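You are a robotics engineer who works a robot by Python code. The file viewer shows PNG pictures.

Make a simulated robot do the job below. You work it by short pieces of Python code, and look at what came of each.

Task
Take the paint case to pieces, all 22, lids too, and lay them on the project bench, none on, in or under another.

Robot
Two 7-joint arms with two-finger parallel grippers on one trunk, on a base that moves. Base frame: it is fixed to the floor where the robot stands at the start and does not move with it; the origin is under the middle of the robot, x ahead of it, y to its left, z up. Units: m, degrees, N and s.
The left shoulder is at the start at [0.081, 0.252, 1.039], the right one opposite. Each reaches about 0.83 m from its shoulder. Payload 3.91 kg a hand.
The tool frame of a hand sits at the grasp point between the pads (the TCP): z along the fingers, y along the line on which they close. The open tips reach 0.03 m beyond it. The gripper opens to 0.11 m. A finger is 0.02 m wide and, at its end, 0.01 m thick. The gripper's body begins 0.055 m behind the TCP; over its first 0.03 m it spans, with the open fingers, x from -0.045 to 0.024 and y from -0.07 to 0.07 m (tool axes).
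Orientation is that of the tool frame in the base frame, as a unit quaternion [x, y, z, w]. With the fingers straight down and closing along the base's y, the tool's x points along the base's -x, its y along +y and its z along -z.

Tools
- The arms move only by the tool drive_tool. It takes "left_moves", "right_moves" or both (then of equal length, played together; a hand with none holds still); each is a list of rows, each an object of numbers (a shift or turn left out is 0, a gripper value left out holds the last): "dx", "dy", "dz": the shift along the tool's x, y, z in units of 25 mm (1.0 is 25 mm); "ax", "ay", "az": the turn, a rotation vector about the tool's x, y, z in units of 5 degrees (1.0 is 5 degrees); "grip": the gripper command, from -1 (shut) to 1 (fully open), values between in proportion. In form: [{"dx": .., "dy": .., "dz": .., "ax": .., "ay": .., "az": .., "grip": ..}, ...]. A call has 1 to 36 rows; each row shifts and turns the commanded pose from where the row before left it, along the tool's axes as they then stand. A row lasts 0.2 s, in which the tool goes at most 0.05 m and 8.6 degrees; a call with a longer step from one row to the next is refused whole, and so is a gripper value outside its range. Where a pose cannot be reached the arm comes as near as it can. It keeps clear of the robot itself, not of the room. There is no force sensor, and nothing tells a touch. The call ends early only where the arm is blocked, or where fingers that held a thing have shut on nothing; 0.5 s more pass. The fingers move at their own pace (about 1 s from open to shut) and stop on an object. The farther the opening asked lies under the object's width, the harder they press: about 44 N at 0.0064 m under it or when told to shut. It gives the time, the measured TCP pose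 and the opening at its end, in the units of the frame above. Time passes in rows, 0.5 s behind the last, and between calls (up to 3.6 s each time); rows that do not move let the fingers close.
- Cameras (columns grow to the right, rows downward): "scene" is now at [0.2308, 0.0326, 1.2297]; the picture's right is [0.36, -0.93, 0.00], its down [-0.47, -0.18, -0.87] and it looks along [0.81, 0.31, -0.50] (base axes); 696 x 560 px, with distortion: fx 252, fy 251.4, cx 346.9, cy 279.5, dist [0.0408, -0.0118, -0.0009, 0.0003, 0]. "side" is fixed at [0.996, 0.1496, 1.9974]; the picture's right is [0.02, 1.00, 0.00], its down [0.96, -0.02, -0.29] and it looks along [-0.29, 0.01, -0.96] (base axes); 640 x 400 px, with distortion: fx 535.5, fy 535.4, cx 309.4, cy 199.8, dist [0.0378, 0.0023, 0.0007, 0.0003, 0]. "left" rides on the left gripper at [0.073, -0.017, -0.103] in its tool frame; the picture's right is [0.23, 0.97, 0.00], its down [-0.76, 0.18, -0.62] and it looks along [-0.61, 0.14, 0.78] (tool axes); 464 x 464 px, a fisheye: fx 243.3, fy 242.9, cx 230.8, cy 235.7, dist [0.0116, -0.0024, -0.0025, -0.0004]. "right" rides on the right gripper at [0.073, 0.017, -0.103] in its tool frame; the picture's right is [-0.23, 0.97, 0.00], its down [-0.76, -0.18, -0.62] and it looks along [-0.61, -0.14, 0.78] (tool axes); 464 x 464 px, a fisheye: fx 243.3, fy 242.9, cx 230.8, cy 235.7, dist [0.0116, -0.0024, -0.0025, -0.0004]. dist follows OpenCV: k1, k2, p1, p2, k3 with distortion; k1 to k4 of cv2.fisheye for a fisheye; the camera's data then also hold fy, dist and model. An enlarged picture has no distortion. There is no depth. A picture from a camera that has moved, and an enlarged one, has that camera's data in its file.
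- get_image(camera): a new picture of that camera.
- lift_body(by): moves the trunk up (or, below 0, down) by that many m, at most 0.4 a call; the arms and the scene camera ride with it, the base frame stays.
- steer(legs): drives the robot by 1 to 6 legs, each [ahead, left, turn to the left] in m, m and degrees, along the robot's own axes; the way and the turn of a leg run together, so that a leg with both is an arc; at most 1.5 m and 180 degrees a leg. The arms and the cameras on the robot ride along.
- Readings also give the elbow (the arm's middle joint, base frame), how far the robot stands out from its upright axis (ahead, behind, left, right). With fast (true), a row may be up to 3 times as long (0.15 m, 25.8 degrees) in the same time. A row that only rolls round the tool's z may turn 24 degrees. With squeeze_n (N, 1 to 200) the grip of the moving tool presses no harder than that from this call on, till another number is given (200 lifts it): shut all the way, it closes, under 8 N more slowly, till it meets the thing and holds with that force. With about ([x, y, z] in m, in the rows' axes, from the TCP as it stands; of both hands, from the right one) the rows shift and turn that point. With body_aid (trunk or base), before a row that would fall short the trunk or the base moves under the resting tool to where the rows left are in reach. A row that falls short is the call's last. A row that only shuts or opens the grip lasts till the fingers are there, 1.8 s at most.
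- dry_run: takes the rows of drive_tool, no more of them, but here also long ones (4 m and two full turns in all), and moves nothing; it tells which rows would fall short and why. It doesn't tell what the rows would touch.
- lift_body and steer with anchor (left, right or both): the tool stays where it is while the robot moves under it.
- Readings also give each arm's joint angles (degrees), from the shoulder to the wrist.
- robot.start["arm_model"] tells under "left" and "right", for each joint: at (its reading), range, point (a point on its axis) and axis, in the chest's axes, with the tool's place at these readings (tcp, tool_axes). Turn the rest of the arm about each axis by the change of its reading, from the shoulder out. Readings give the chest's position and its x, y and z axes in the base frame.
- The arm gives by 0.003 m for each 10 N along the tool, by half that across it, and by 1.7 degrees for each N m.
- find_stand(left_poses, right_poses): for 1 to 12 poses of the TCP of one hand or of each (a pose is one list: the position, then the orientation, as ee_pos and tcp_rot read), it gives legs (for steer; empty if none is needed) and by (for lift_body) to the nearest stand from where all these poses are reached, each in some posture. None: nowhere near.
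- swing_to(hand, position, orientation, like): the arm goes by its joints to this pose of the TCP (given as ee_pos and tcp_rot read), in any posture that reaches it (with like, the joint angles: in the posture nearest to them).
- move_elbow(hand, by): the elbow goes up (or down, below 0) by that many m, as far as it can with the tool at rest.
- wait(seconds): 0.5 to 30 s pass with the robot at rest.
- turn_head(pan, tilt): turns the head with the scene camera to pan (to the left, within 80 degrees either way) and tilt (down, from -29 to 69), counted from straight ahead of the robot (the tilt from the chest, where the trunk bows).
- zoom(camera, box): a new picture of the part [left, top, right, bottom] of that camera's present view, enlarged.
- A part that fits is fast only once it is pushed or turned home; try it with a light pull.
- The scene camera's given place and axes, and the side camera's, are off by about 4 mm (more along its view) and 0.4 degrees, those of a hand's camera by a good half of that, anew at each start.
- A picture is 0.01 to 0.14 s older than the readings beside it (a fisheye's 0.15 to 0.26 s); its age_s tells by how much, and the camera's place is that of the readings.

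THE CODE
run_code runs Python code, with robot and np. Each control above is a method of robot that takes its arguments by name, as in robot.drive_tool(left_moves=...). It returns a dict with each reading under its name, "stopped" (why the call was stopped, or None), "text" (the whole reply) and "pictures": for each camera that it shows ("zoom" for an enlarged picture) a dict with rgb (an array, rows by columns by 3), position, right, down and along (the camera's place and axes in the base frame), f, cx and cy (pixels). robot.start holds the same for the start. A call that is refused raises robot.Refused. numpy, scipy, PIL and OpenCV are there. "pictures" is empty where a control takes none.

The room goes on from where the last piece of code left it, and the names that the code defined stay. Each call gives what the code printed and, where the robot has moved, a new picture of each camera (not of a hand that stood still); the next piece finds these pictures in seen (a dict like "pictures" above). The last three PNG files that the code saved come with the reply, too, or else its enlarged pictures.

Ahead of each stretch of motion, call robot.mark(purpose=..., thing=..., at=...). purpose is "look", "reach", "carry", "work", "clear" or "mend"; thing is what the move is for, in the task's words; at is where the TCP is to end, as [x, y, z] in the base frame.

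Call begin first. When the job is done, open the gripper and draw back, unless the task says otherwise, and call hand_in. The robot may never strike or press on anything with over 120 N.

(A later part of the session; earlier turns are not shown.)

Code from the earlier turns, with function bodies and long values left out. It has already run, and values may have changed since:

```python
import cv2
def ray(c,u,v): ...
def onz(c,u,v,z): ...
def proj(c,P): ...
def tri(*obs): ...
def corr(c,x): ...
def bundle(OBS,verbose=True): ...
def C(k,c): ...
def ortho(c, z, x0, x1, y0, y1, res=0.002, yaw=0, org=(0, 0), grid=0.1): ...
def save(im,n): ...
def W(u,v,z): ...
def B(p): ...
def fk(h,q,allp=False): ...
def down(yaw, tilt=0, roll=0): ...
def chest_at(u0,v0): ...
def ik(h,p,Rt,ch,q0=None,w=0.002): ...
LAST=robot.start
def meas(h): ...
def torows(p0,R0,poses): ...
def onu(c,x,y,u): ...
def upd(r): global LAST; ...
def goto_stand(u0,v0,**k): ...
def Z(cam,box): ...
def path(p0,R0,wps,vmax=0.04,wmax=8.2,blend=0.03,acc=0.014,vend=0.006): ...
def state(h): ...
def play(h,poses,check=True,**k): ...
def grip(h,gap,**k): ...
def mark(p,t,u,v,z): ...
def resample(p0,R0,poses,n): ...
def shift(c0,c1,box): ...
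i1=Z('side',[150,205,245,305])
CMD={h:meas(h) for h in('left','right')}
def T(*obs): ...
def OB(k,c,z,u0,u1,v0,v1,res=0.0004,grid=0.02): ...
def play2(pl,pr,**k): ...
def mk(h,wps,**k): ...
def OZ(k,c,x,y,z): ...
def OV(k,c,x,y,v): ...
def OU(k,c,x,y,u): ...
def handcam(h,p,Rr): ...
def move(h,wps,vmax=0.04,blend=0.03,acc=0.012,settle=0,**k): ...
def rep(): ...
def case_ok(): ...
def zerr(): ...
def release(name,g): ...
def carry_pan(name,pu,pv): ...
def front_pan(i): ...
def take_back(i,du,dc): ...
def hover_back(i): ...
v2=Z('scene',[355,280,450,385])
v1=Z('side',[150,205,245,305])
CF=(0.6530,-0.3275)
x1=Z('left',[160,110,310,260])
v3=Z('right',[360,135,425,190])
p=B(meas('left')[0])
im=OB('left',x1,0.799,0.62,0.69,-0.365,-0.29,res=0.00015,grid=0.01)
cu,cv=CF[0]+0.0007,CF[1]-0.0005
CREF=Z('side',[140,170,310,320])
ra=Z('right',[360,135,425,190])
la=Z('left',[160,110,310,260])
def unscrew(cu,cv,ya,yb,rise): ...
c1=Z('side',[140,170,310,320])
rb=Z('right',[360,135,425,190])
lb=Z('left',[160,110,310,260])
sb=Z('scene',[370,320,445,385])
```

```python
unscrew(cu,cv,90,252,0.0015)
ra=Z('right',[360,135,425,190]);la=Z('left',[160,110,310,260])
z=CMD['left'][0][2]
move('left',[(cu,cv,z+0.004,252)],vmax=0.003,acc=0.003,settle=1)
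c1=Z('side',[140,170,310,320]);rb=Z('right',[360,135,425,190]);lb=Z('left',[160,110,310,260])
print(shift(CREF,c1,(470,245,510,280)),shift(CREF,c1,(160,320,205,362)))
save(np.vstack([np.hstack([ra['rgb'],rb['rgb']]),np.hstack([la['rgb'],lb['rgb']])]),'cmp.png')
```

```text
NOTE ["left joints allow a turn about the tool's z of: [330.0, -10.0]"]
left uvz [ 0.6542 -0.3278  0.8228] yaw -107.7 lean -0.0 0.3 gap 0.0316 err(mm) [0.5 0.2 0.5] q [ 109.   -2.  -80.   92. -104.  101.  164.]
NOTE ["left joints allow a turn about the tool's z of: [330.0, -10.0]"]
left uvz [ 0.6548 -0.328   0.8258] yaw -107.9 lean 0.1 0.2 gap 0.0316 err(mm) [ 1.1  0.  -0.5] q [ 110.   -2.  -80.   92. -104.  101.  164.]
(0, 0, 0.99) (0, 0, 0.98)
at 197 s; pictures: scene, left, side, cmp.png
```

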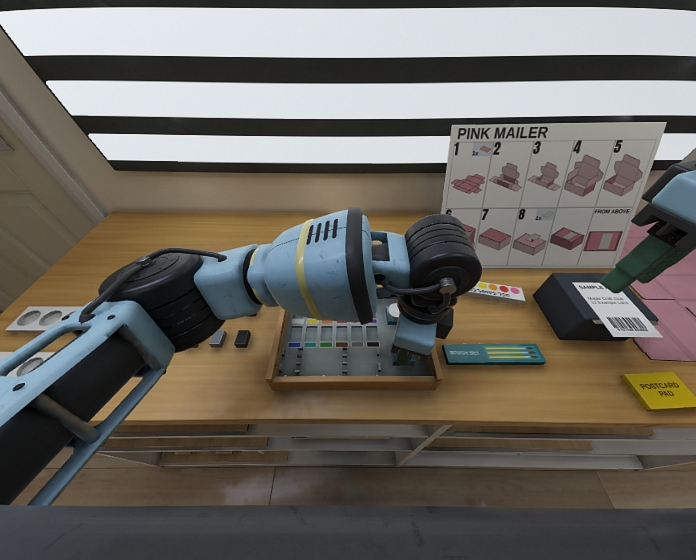

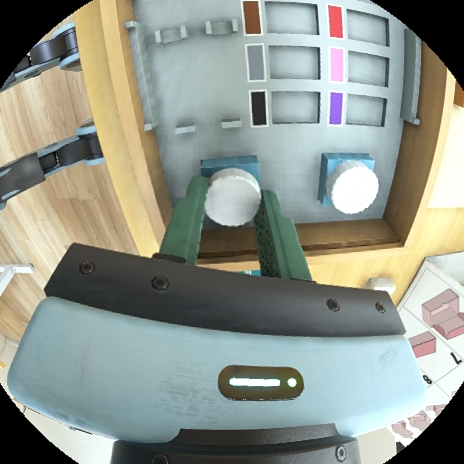

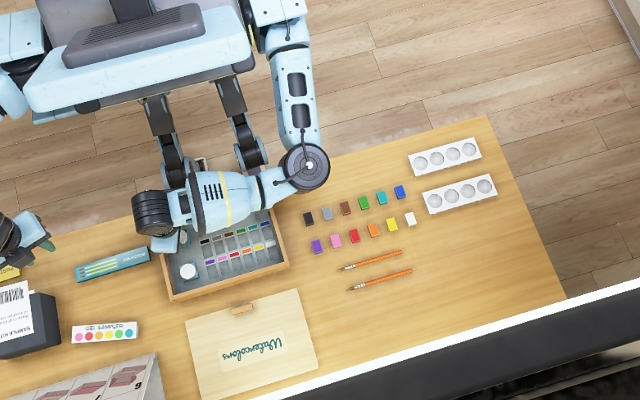

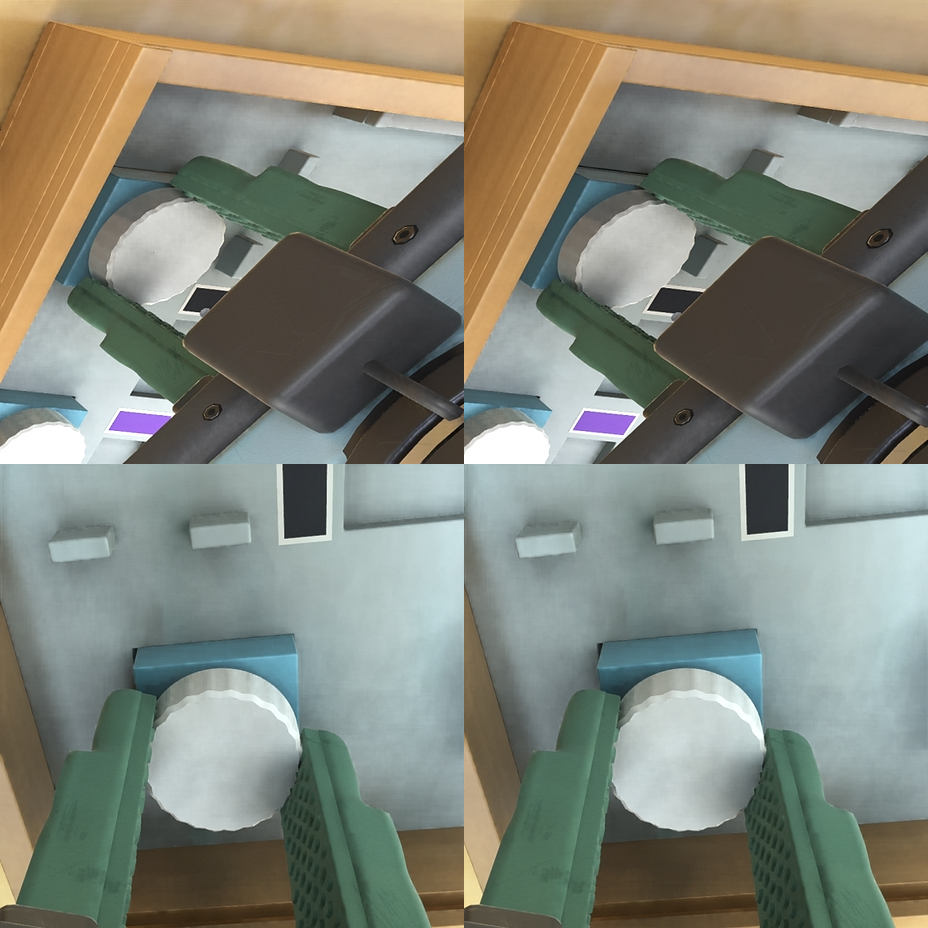

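```python
def big(c,box,f=4): l,t,r,b=box;return cv2.resize(c['rgb'][t:b,l:r],None,fx=f,fy=f,interpolation=cv2.INTER_CUBIC)
save(np.hstack([big(c,(40,155,180,305),3) for c in(v3,ra,rb)]),'cmp.png')
save(np.hstack([big(c,(120,150,320,290),3) for c in(la,lb)]),'o1.png')
```

```text
at 197 s; pictures: cmp.png, o1.png
```

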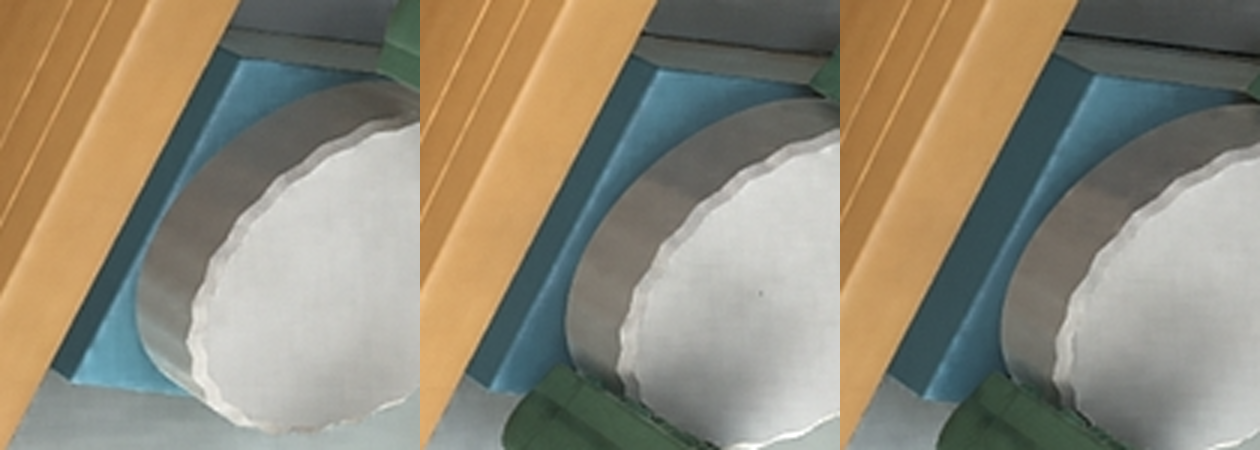

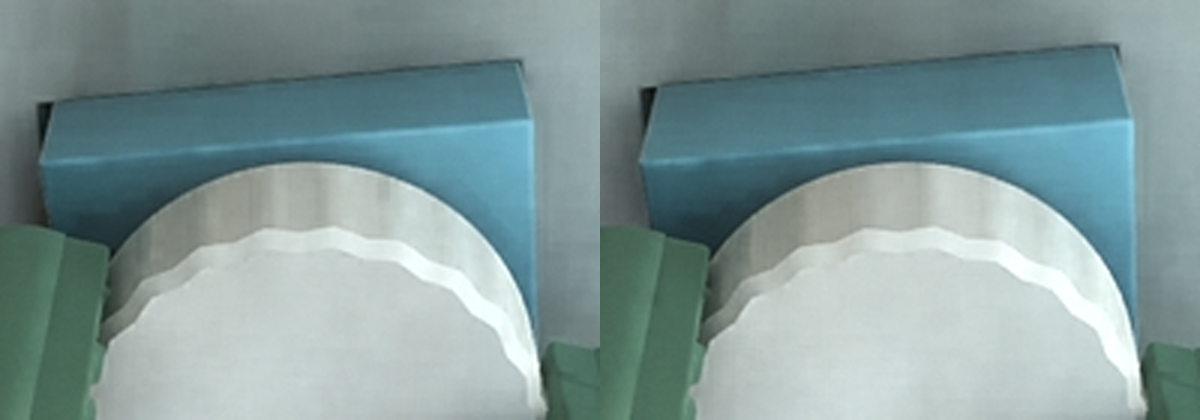

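```python
def rewind(cu,cv,ya,yb):
    z=CMD['left'][0][2]
    grip('left',0.042)
    ys=[ya-10]+list(np.linspace(ya-10,yb+8,int(np.ceil((ya-yb-18)/22))+1)[1:])+[yb]
    play('left',[(W(cu,cv,z),down(y),None) for y in ys])
    grip('left',0)
move('left',[(cu,cv,z,252)],vmax=0.003,acc=0.003)
rewind(cu,cv,252,-75)
la0=Z('left',[160,110,310,260])
unscrew(cu,cv,-75,252,0.003)
ra=Z('right',[360,135,425,190]);la=Z('left',[160,110,310,260])
z=CMD['left'][0][2]
move('left',[(cu,cv,z+0.004,252)],vmax=0.003,acc=0.003,settle=1)
c1=Z('side',[140,170,310,320]);rb=Z('right',[360,135,425,190]);lb=Z('left',[160,110,310,260])
print(shift(CREF,c1,(470,245,510,280)),shift(CREF,c1,(160,320,205,362)))
save(np.hstack([big(c,(40,155,180,305),3) for c in(v3,ra,rb)]),'cmp.png')
save(np.hstack([big(c,(120,140,320,290),3) for c in(la,lb)]),'o1.png')
```

```text
NOTE ["left joints allow a turn about the tool's z of: [330.0, -10.0]"]
left uvz [ 0.6551 -0.328   0.8208] yaw -107.9 lean 0.1 0.2 gap 0.0316 err(mm) [ 1.4  0.  -1.5] q [ 109.   -2.  -80.   92. -104.  101.  164.]
left uvz [ 0.655  -0.328   0.8208] yaw -107.9 lean 0.2 0.2 gap 0.0426 err(mm) [ 1.3  0.  -1.5] q [ 109.   -2.  -80.   92. -104.  101.  164.]
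NOTE ["left joints allow a turn about the tool's z of: [10.0, -340.0]"]
left uvz [ 0.6548 -0.3279  0.8204] yaw -75.0 lean -0.3 -0.0 gap 0.0426 err(mm) [ 1.1  0.1 -1.9] q [ 120.   -1.  -91.   93.  -94.   89. -161.]
left uvz [ 0.6548 -0.3279  0.8204] yaw -75.1 lean -0.2 0.0 gap 0.0333 err(mm) [ 1.1  0.1 -1.9] q [ 120.   -1.  -91.   93.  -94.   89. -161.]
NOTE ["left joints allow a turn about the tool's z of: [330.0, -10.0]"]
left uvz [ 0.6528 -0.3287  0.8241] yaw -107.7 lean 0.1 0.1 gap 0.0333 err(mm) [-0.9 -0.7 -0.6] q [ 110.   -2.  -80.   92. -103.  100.  164.]
NOTE ["left joints allow a turn about the tool's z of: [330.0, -10.0]"]
left uvz [ 0.6539 -0.3283  0.8285] yaw -107.9 lean 0.0 0.0 gap 0.0333 err(mm) [ 0.2 -0.3 -0.2] q [ 110.   -2.  -80.   92. -103.  101.  164.]
(0, 0, 0.99) (0, 0, 0.97)
at 208 s; pictures: scene, side, cmp.png, o1.png
```

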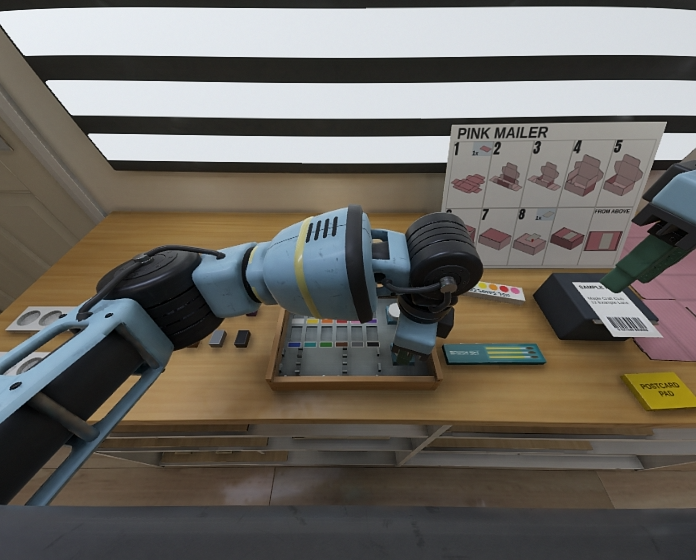

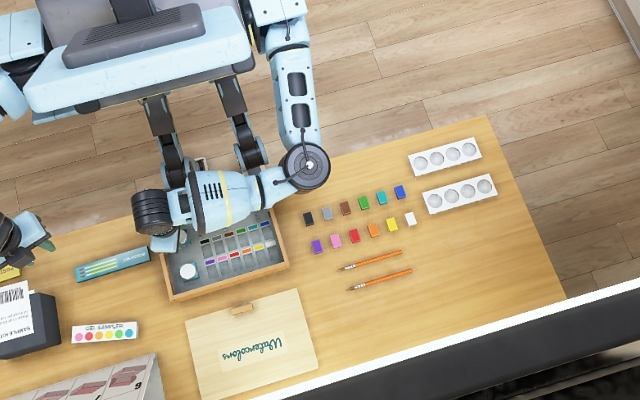

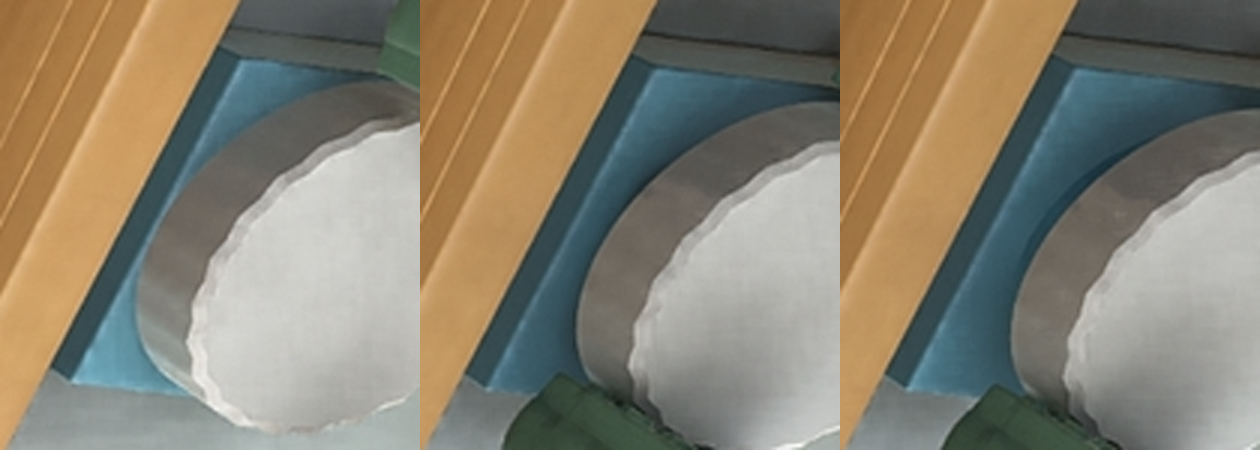

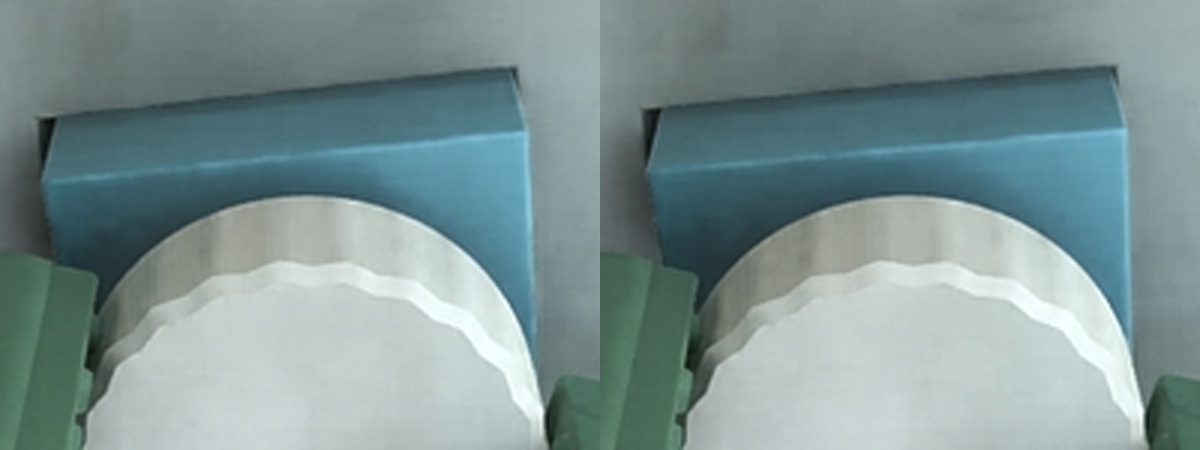

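```python
mark('carry','cap of the front pot',0.615,0.185,0.7915)
move('left',[(cu,cv,0.868,252)],vmax=0.02,acc=0.005)
rb=Z('right',[360,135,425,190])
s_=shift(ra,rb,(58,170,122,290));print(s_)
assert abs(s_[0])+abs(s_[1])<4 and LAST['left_finger_gap']>0.03
move('left',[(0.63,-0.04,0.862,185),(0.615,0.185,0.825,130),(0.615,0.185,0.792,130)],vmax=0.036,acc=0.007,blend=0.02)
lb=Z('left',[160,110,310,260]);v1=Z('side',[150,205,245,305]);v2=Z('scene',[355,280,450,385]);v3=Z('right',[345,135,410,225])
save(np.hstack([OB(k,c,0.788,0.61,0.78,-0.38,-0.27,res=0.00025,grid=0.01) for k,c in(('side',v1),('scene',v2))]),'o1.png')
save(np.hstack([v3['rgb'],lb['rgb']]),'cmp.png')
```

```text
NOTE ["left joints allow a turn about the tool's z of: [330.0, -10.0]"]
left uvz [ 0.6542 -0.3281  0.868 ] yaw -107.9 lean -0.0 0.2 gap 0.0333 err(mm) [ 0.5 -0.1  0. ] q [117.  -2. -80.  93. -96. 100. 166.]
(-2, 4, 0.66)
Traceback (most recent call last):
  File "code63", line 6, in <module>
    assert abs(s_[0])+abs(s_[1])<4 and LAST['left_finger_gap']>0.03
           ^^^^^^^^^^^^^^^^^^^^^^^^^^^^^^^^^^^^^^^^^^^^^^^^^^^^^^^^
AssertionError
at 210 s; pictures: scene, left, side, 366_zoom.png
```

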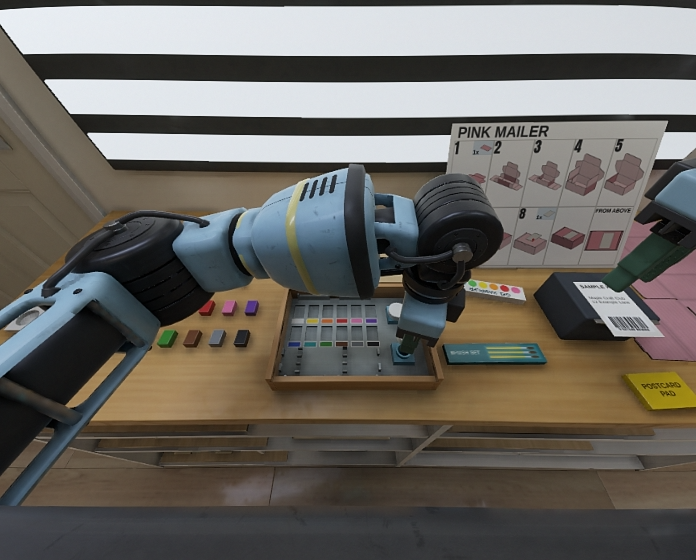

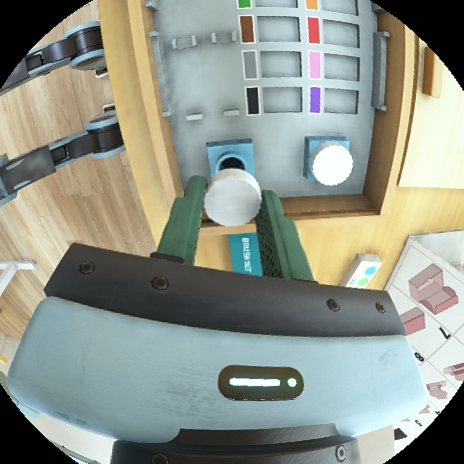

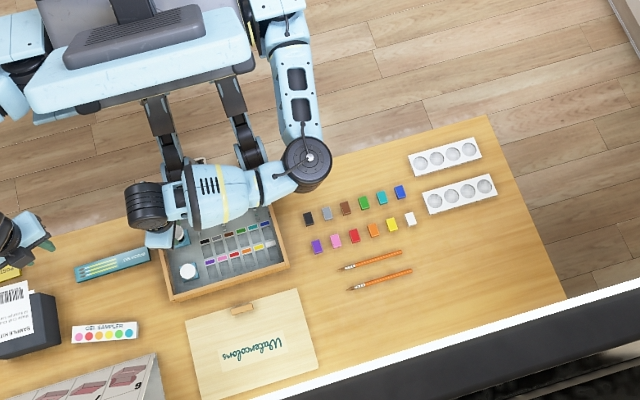

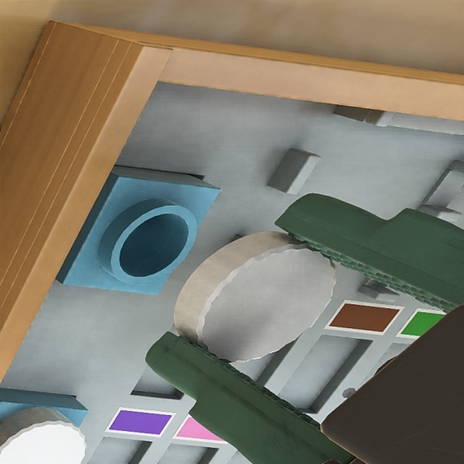

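```python
move('left',[(0.63,-0.04,0.864,185),(0.615,0.185,0.825,130),(0.615,0.185,0.792,130)],vmax=0.036,acc=0.007,blend=0.02)
lb=Z('left',[160,110,310,260]);v1=Z('side',[150,205,245,305]);v2=Z('scene',[355,280,450,385]);v3=Z('right',[345,135,410,225])
save(np.hstack([OB(k,c,0.788,0.61,0.78,-0.38,-0.27,res=0.00025,grid=0.01) for k,c in(('side',v1),('scene',v2))]),'o1.png')
save(np.hstack([v3['rgb'],lb['rgb']]),'cmp.png')
```

```text
NOTE ["left joints allow a turn about the tool's z of: [160.0, -180.0]"]
left uvz [0.6154 0.1841 0.791 ] yaw 130.3 lean -0.2 0.2 gap 0.0333 err(mm) [ 0.4 -0.9 -1. ] q [102.  87. -79. 125. -97.  82. -12.]
at 214 s; pictures: scene, left, side, o1.png, cmp.png
```

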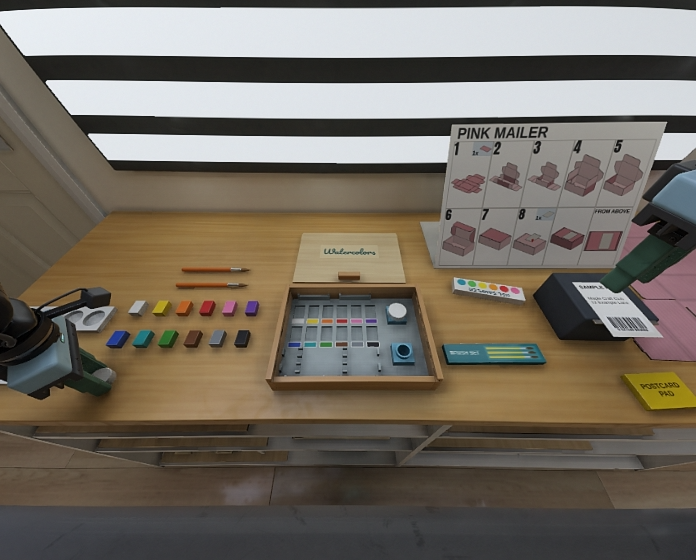

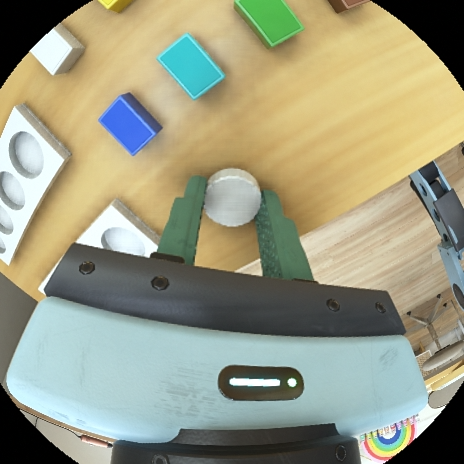

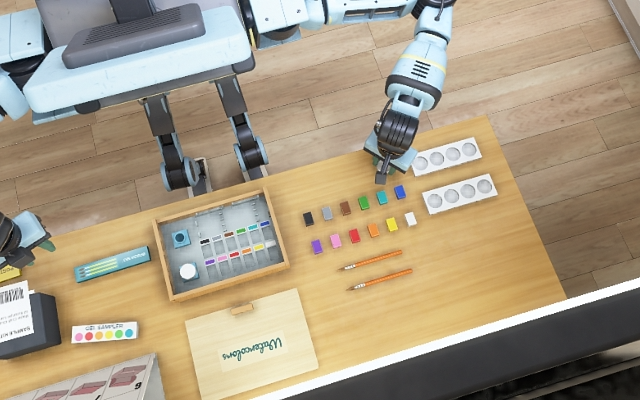

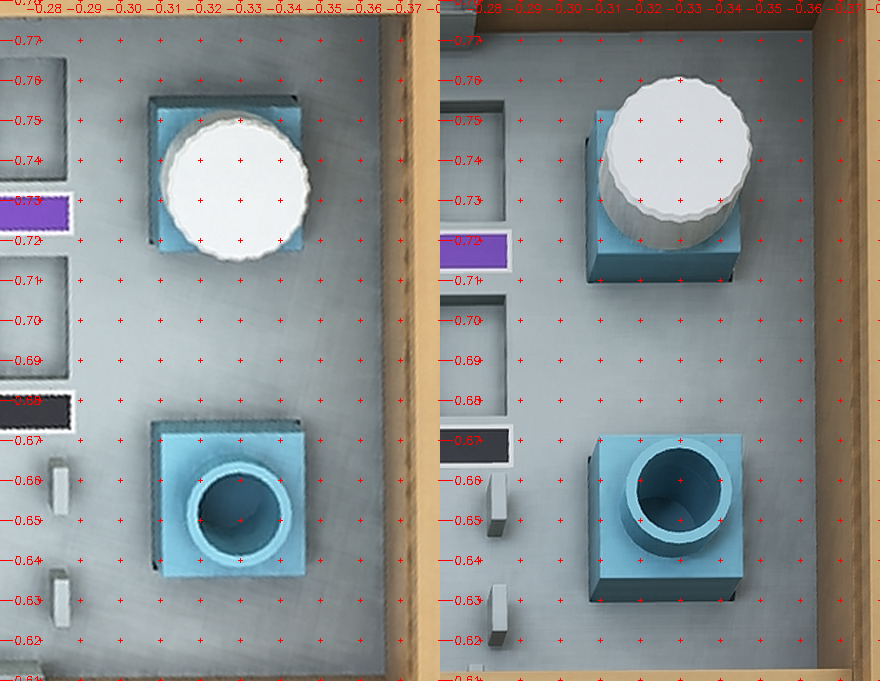

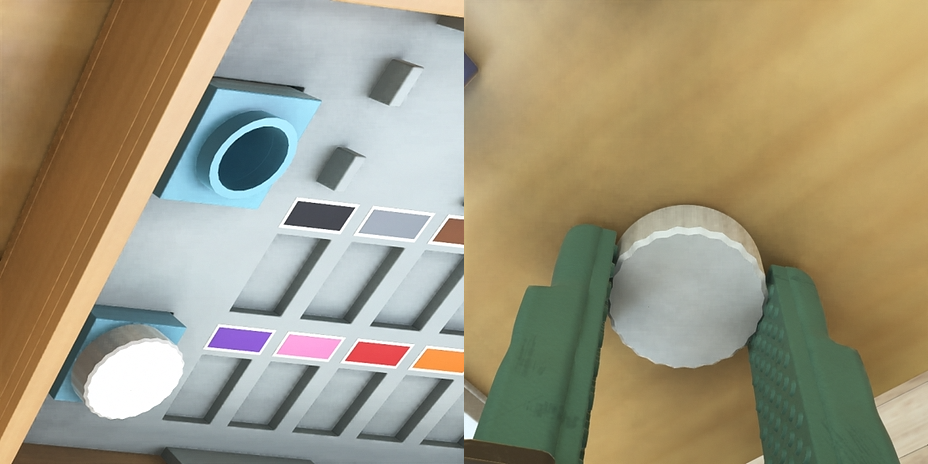

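```python
release('cap of the front pot',0.046)
mark('reach','front pot',0.6537,-0.328,0.808)
move('left',[(0.615,0.185,0.85,130),(0.6533,-0.3277,0.877,90),(0.6533,-0.3277,0.8085,90)],vmax=0.045,blend=0.02,acc=0.008)
assert zerr()<0.003
grip('left',0,squeeze_n=35)
la=Z('left',[160,110,310,260])
mark('carry','front pot',0.615,0.115,0.80)
move('left',[(0.6533,-0.3277,0.874,90)],vmax=0.02,acc=0.004)
lb=Z('left',[160,110,310,260]);rb=Z('right',[360,135,425,190]);c1=Z('side',[140,170,310,320])
print(shift(CREF,c1,(470,245,510,280)),shift(CREF,c1,(160,320,205,362)))
save(np.hstack([la['rgb'],lb['rgb'],rb['rgb']]),'cmp.png')
```

```text
left uvz [0.6153 0.1837 0.7911] yaw 130.1 lean -0.1 -0.0 gap 0.0462 err(mm) [ 0.3 -1.3 -0.9] q [102.  87. -79. 125. -97.  82. -12.]
NOTE ["left joints allow a turn about the tool's z of: [170.0, -170.0]"]
left uvz [ 0.6536 -0.3272  0.8071] yaw 90.0 lean -0.1 -0.1 gap 0.0462 err(mm) [ 0.3  0.5 -1.4] q [114.  -1. -87.  92. -99.  93.   3.]
left uvz [ 0.6538 -0.3274  0.807 ] yaw 90.0 lean -0.1 -0.1 gap 0.0347 err(mm) [ 0.5  0.3 -1.5] q [114.  -1. -87.  92. -99.  93.   3.]
NOTE ["left joints allow a turn about the tool's z of: [170.0, -170.0]"]
left uvz [ 0.6544 -0.3278  0.8724] yaw 90.0 lean -0.1 -0.1 gap 0.0347 err(mm) [ 1.1 -0.1 -1.6] q [120.  -2. -82.  93. -94.  99.   4.]
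(0, 0, 0.99) (0, 0, 0.98)
at 221 s; pictures: scene, left, side, cmp.png
```

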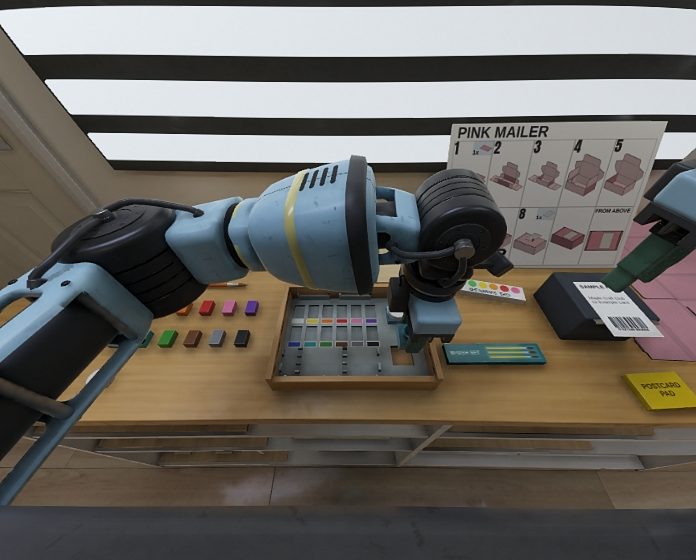

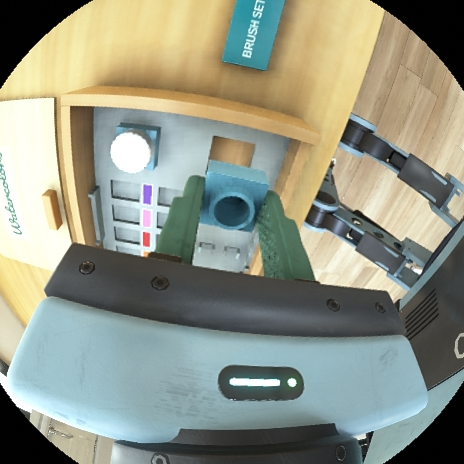

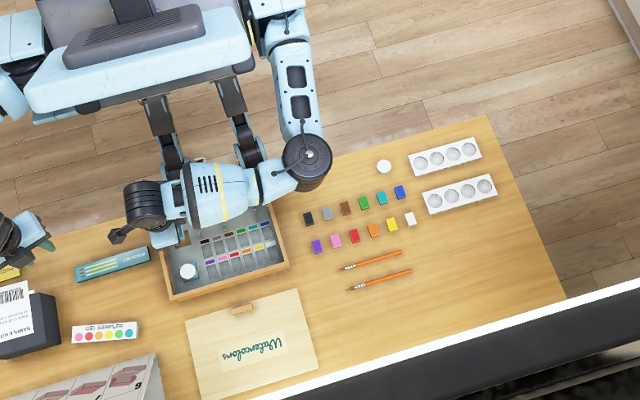

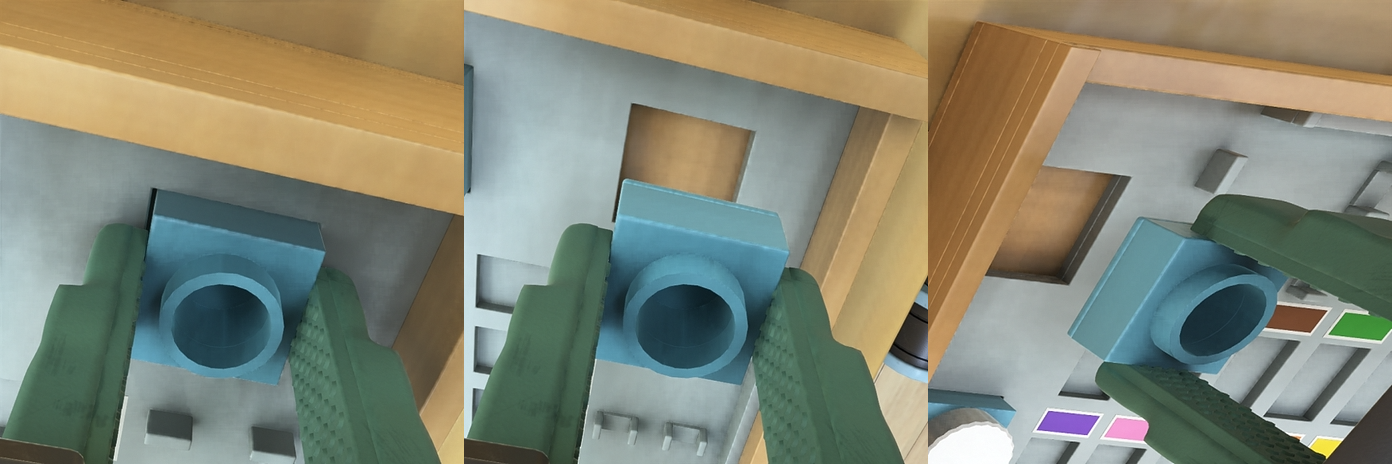

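```python
bt=[OV('right',rb,*p,-0.346) for p in[(214,216),(140,334)]];tp=[OV('right',rb,*p,-0.346) for p in[(258,238),(177,361)]]
print(bt,tp)
hgt=np.mean([t[2] for t in tp])-np.mean([t[2] for t in bt]);print(hgt)
ZP=0.7605+hgt+(0.8072-0.788)+0.0008;print(ZP)
assert 0.797<ZP<0.806
mark('carry','front pot',0.615,0.115,ZP)
move('left',[(0.63,-0.04,0.872,90),(0.615,0.115,0.84,90),(0.615,0.115,ZP,90)],vmax=0.035,acc=0.007,blend=0.02)
CB=(0.7345,-0.327)
p=B(CMD['left'][0])
for y0_ in(-68,-62):
    ps=mk('left',[(p[0],p[1],0.86,90),(CB[0],CB[1],0.875,y0_),(CB[0],CB[1],0.82,y0_)],vmax=0.045,blend=0.02,acc=0.009)
    ex=[(W(*CB,0.82),down(y),None) for y in(30,130,220,245,255,262)]
    print(y0_,len(ps),robot.dry_run(left_moves=torows(*CMD['left'],ps+ex))['text'])
```

```text
[array([ 0.6347, -0.346 ,  0.8359]), array([ 0.6704, -0.346 ,  0.8351])] [array([ 0.635 , -0.346 ,  0.8544]), array([ 0.6708, -0.346 ,  0.854 ])]
0.018707886979530297
0.7992078869795303
NOTE ["left joints allow a turn about the tool's z of: [130.0, -210.0]"]
left uvz [0.614  0.1137 0.8001] yaw 90.0 lean -0.1 0.1 gap 0.0347 err(mm) [-1.  -1.3  0.9] q [102.  79. -76. 131. -98.  87. -38.]
-68 26 every row is in reach
-62 25 every row is in reach
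at 225 s; pictures: scene, left, side
```

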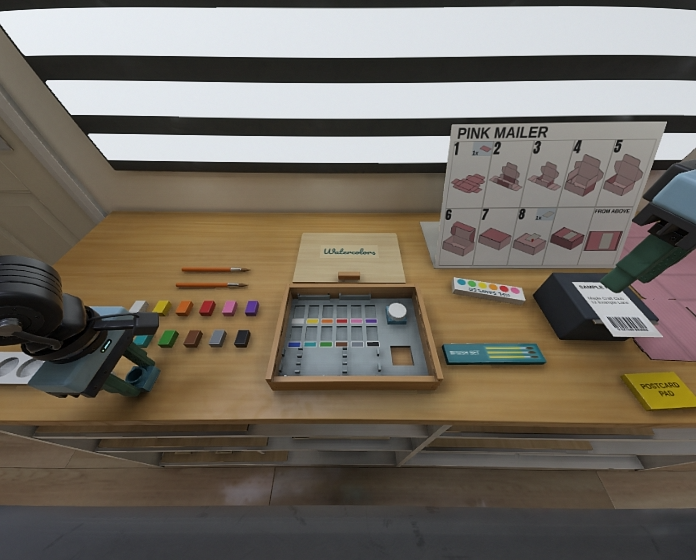

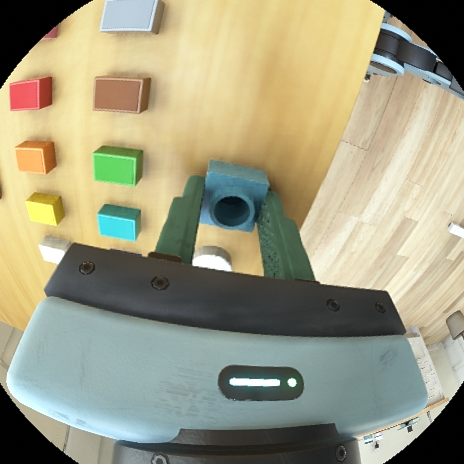

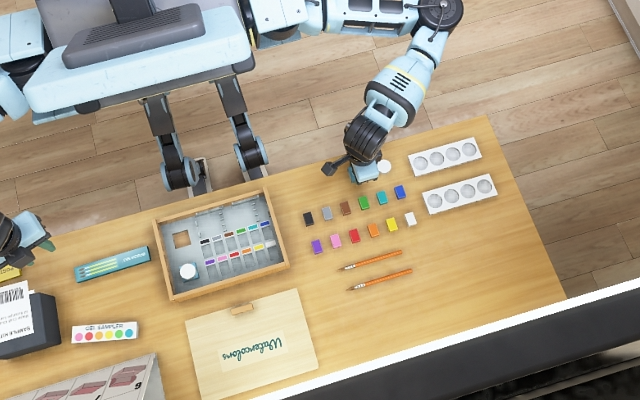

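```python
v1=Z('side',[150,205,245,305])
A=OB('side',i1,0.799,0.61,0.78,-0.38,-0.27,res=0.00025,grid=0);Bm=OB('side',v1,0.799,0.61,0.78,-0.38,-0.27,res=0.00025,grid=0)
print('cap',shift({'rgb':A},{'rgb':Bm},(150,90,310,260)))
release('front pot',0.046)
p=B(CMD['left'][0])
mark('reach','cap of the back pot',*CB,0.82)
move('left',[(p[0],p[1],0.86,90),(CB[0]+0.0005,CB[1]-0.0003,0.875,-61),(CB[0]+0.0005,CB[1]-0.0003,0.820,-66)],vmax=0.045,blend=0.02,acc=0.008,settle=1)
x1=Z('left',[160,110,310,260]);v3=Z('right',[340,175,400,230])
p=B(meas('left')[0]);print(p)
im=OB('left',x1,0.799,0.70,0.77,-0.365,-0.29,res=0.00015,grid=0.01)
cv2.circle(im,(int((-0.29-p[1])/0.00015),int((0.77-p[0])/0.00015)),int(0.0175/0.00015),(0,0,255),1)
save(np.hstack([im[:464],x1['rgb'],v3['rgb']]),'o1.png')
```

```text
cap (-2, 3, 0.98)
left uvz [0.6159 0.1147 0.7996] yaw 90.0 lean -0.1 0.1 gap 0.0457 err(mm) [ 0.9 -0.3  0.4] q [102.  79. -76. 131. -98.  87. -38.]
NOTE ["left joints allow a turn about the tool's z of: [0.0, -350.0]"]
left uvz [ 0.7355 -0.3271  0.819 ] yaw -65.7 lean 0.3 0.1 gap 0.0457 err(mm) [ 0.5  0.2 -1. ] q [ 117.   -4.  -86.   74.  -98.   93. -168.]
[ 0.7355 -0.3271  0.819 ]
at 231 s; pictures: scene, left, side, o1.png
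```

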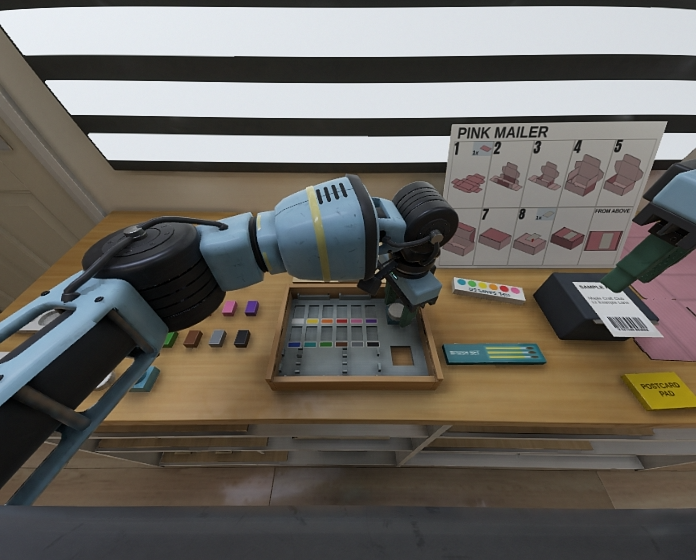

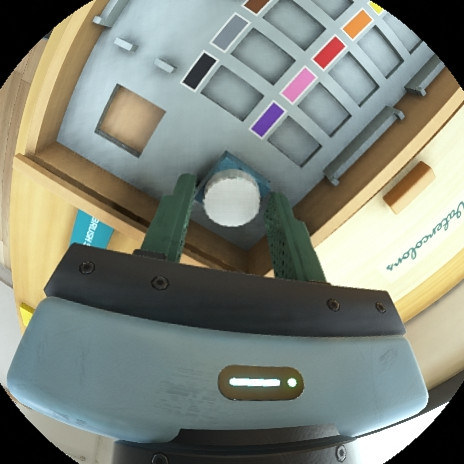

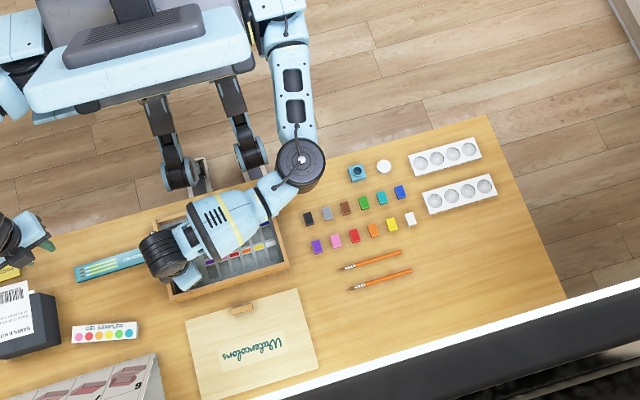

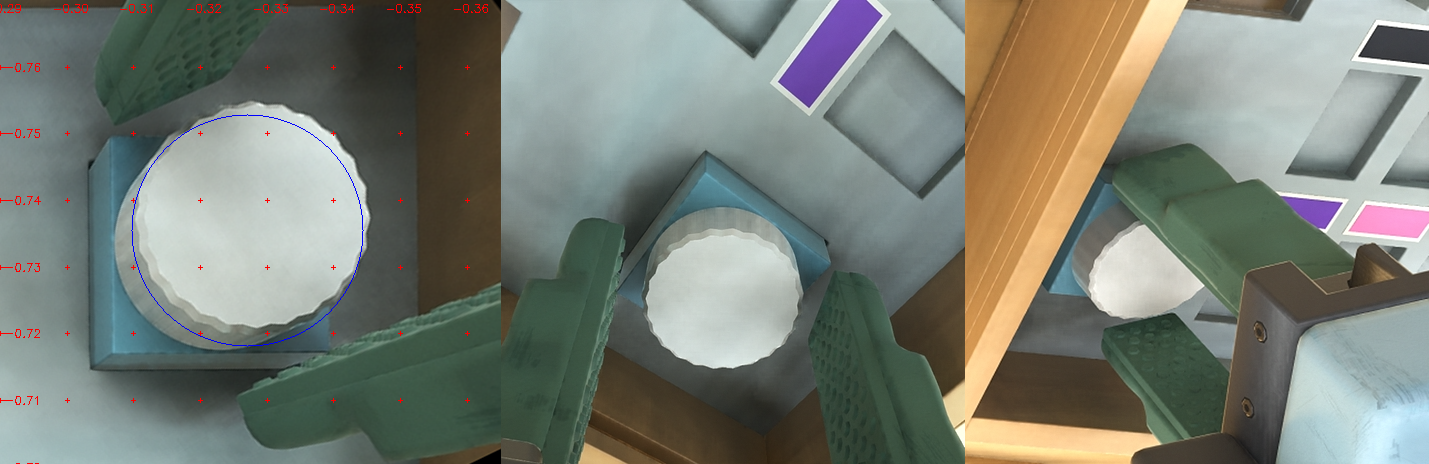

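```python
cu,cv,_=B(CMD['left'][0])
grip('left',0,squeeze_n=40)
CREF=Z('side',[140,170,310,320])
mark('work','cap of the back pot',cu,cv,0.826)
play('left',[(W(cu,cv,0.820),down(y),None) for y in(-63,-58,-52)])
c1=Z('side',[140,170,310,320]);s_=shift(CREF,c1,(470,245,510,280));print(s_)
assert abs(s_[0])+abs(s_[1])<5
unscrew(cu,cv,-52,261,0.0028)
rewind(cu,cv,261,-66)
unscrew(cu,cv,-66,261,0.003)
ra=Z('right',[340,175,400,230]);la=Z('left',[160,110,310,260])
z=CMD['left'][0][2]
move('left',[(cu,cv,z+0.004,261)],vmax=0.003,acc=0.003,settle=1)
c1=Z('side',[140,170,310,320]);rb=Z('right',[340,175,400,230]);lb=Z('left',[160,110,310,260])
print(shift(CREF,c1,(470,245,510,280)),shift(CREF,c1,(160,320,205,362)))
save(np.hstack([big(c,(60,160,220,330),3) for c in(v3,ra,rb)]),'cmp.png')
save(np.hstack([big(c,(120,140,320,290),3) for c in(la,lb)]),'o1.png')
```

```text
left uvz [ 0.7355 -0.327   0.8206] yaw -65.9 lean 0.0 -0.1 gap 0.0317 err(mm) [0.5 0.3 0.6] q [ 117.   -4.  -86.   75.  -98.   92. -168.]
NOTE ["left joints allow a turn about the tool's z of: [10.0, -330.0]"]
left uvz [ 0.7357 -0.3271  0.8208] yaw -51.9 lean -0.0 -0.4 gap 0.0317 err(mm) [0.7 0.2 0.8] q [ 116.   -4.  -86.   75.  -98.   93. -154.]
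(0, 0, 1.0)
NOTE ["left joints allow a turn about the tool's z of: [330.0, -20.0]"]
left uvz [ 0.7359 -0.3271  0.8242] yaw -99.0 lean 0.1 -0.2 gap 0.0317 err(mm) [0.9 0.2 1.8] q [ 109.   -5.  -75.   74. -109.  101.  157.]
left uvz [ 0.7355 -0.3274  0.8214] yaw -98.8 lean 0.1 -0.2 gap 0.0418 err(mm) [ 0.5 -0.1 -1. ] q [ 109.   -5.  -75.   74. -109.  101.  157.]
NOTE ["left joints allow a turn about the tool's z of: [0.0, -350.0]"]
left uvz [ 0.7356 -0.327   0.8224] yaw -66.0 lean -0.1 -0.0 gap 0.0418 err(mm) [ 0.6  0.3 -0. ] q [ 120.   -4.  -90.   74.  -94.   90. -168.]
left uvz [ 0.7356 -0.327   0.8224] yaw -66.0 lean -0.1 -0.0 gap 0.0330 err(mm) [ 0.6  0.3 -0. ] q [ 120.   -4.  -90.   74.  -94.   90. -168.]
NOTE ["left joints allow a turn about the tool's z of: [330.0, -20.0]"]
left uvz [ 0.7356 -0.3265  0.8254] yaw -99.0 lean -0.2 -0.2 gap 0.0329 err(mm) [0.6 0.8 0.5] q [ 110.   -5.  -76.   75. -108.  101.  157.]
NOTE ["left joints allow a turn about the tool's z of: [330.0, -20.0]"]
left uvz [ 0.7363 -0.3263  0.8278] yaw -99.1 lean -0.1 -0.1 gap 0.0329 err(mm) [ 1.3  1.  -1.1] q [ 110.   -5.  -76.   75. -108.  101.  157.]
(0, 0, 1.0) (0, 0, 0.96)
at 249 s; pictures: scene, left, side, cmp.png, o1.png
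```

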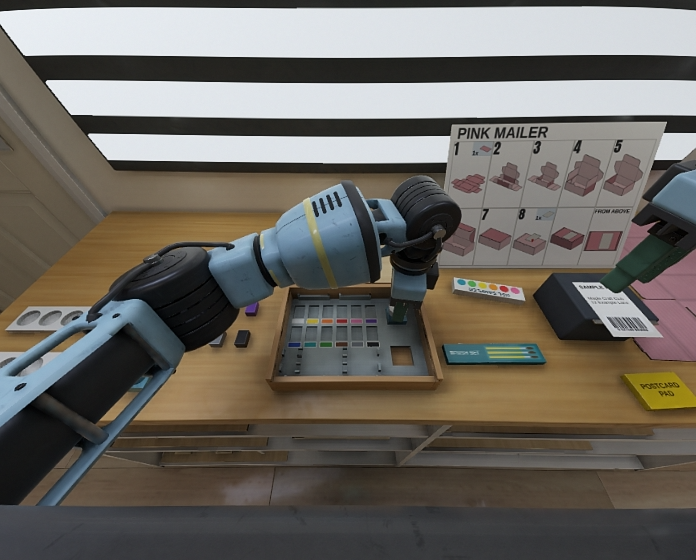

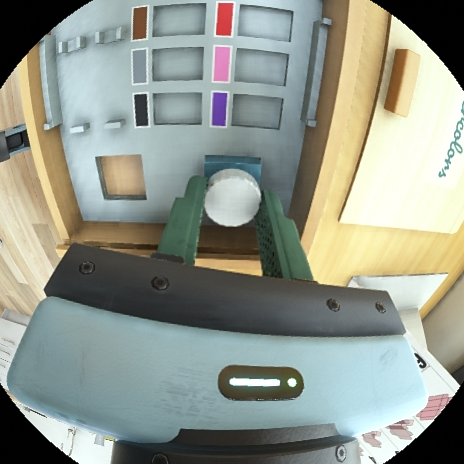

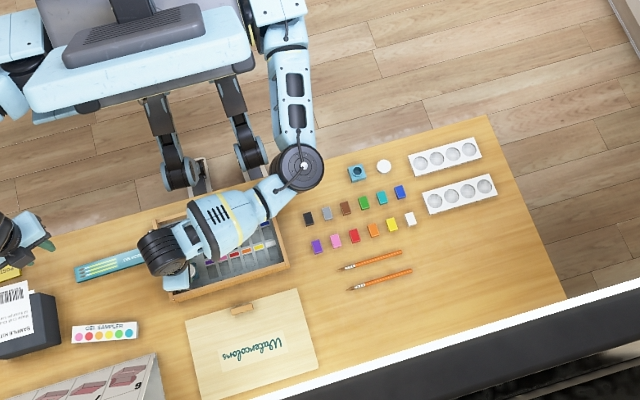

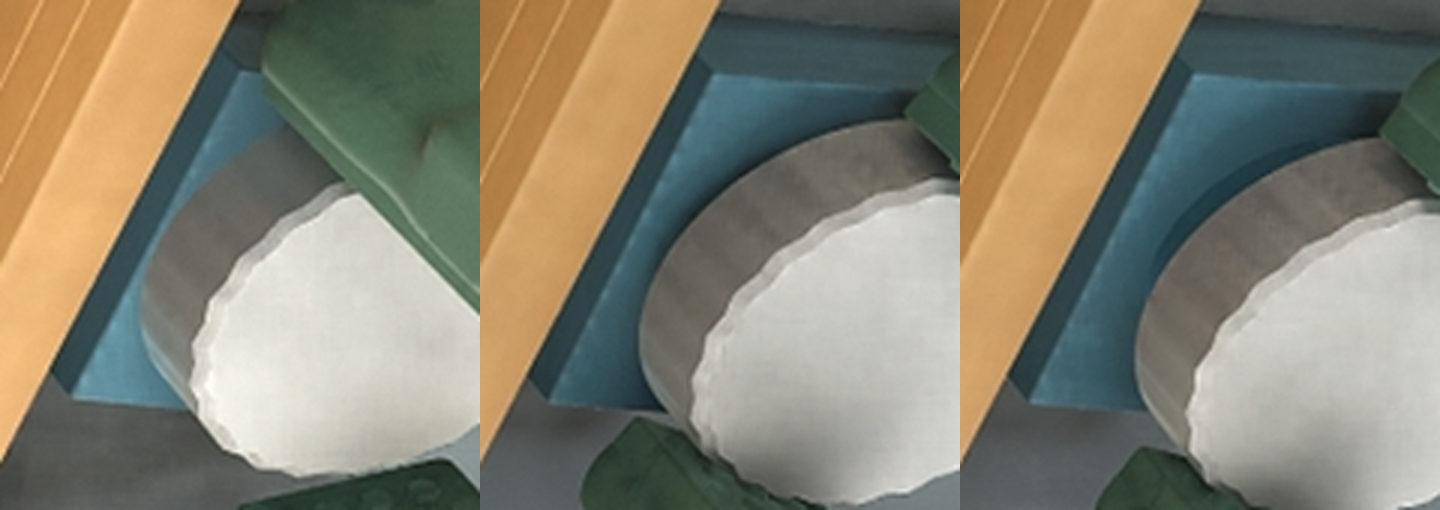

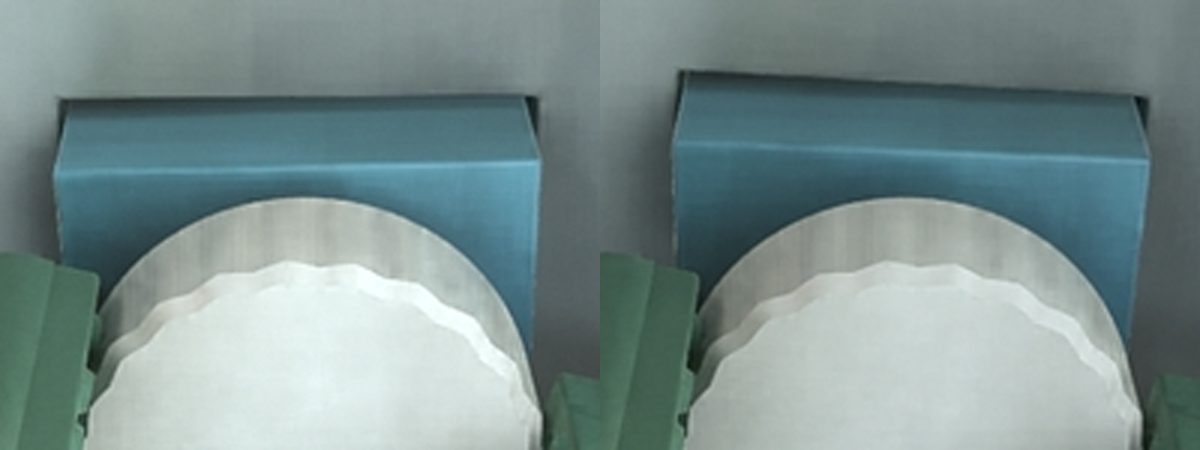

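```python
mark('carry','cap of the back pot',0.615,0.045,0.792)
move('left',[(cu,cv,0.876,261),(0.635,-0.04,0.868,165),(0.615,0.045,0.835,135),(0.615,0.045,0.792,130)],vmax=0.032,acc=0.006,blend=0.02)
v1=Z('side',[150,205,245,305]);v2=Z('scene',[355,280,450,385])
save(np.hstack([OB(k,c,0.788,0.68,0.80,-0.38,-0.27,res=0.00025,grid=0.01) for k,c in(('side',v1),('scene',v2))]),'o1.png')
```

```text
NOTE ["left joints allow a turn about the tool's z of: [190.0, -150.0]"]
left uvz [0.6139 0.0461 0.7924] yaw 129.9 lean 0.3 -0.0 gap 0.0329 err(mm) [-1.1  1.1  0.4] q [ 106.   68.  -81.  134. -101.   89.   16.]
at 253 s; pictures: scene, left, side, o1.png
```

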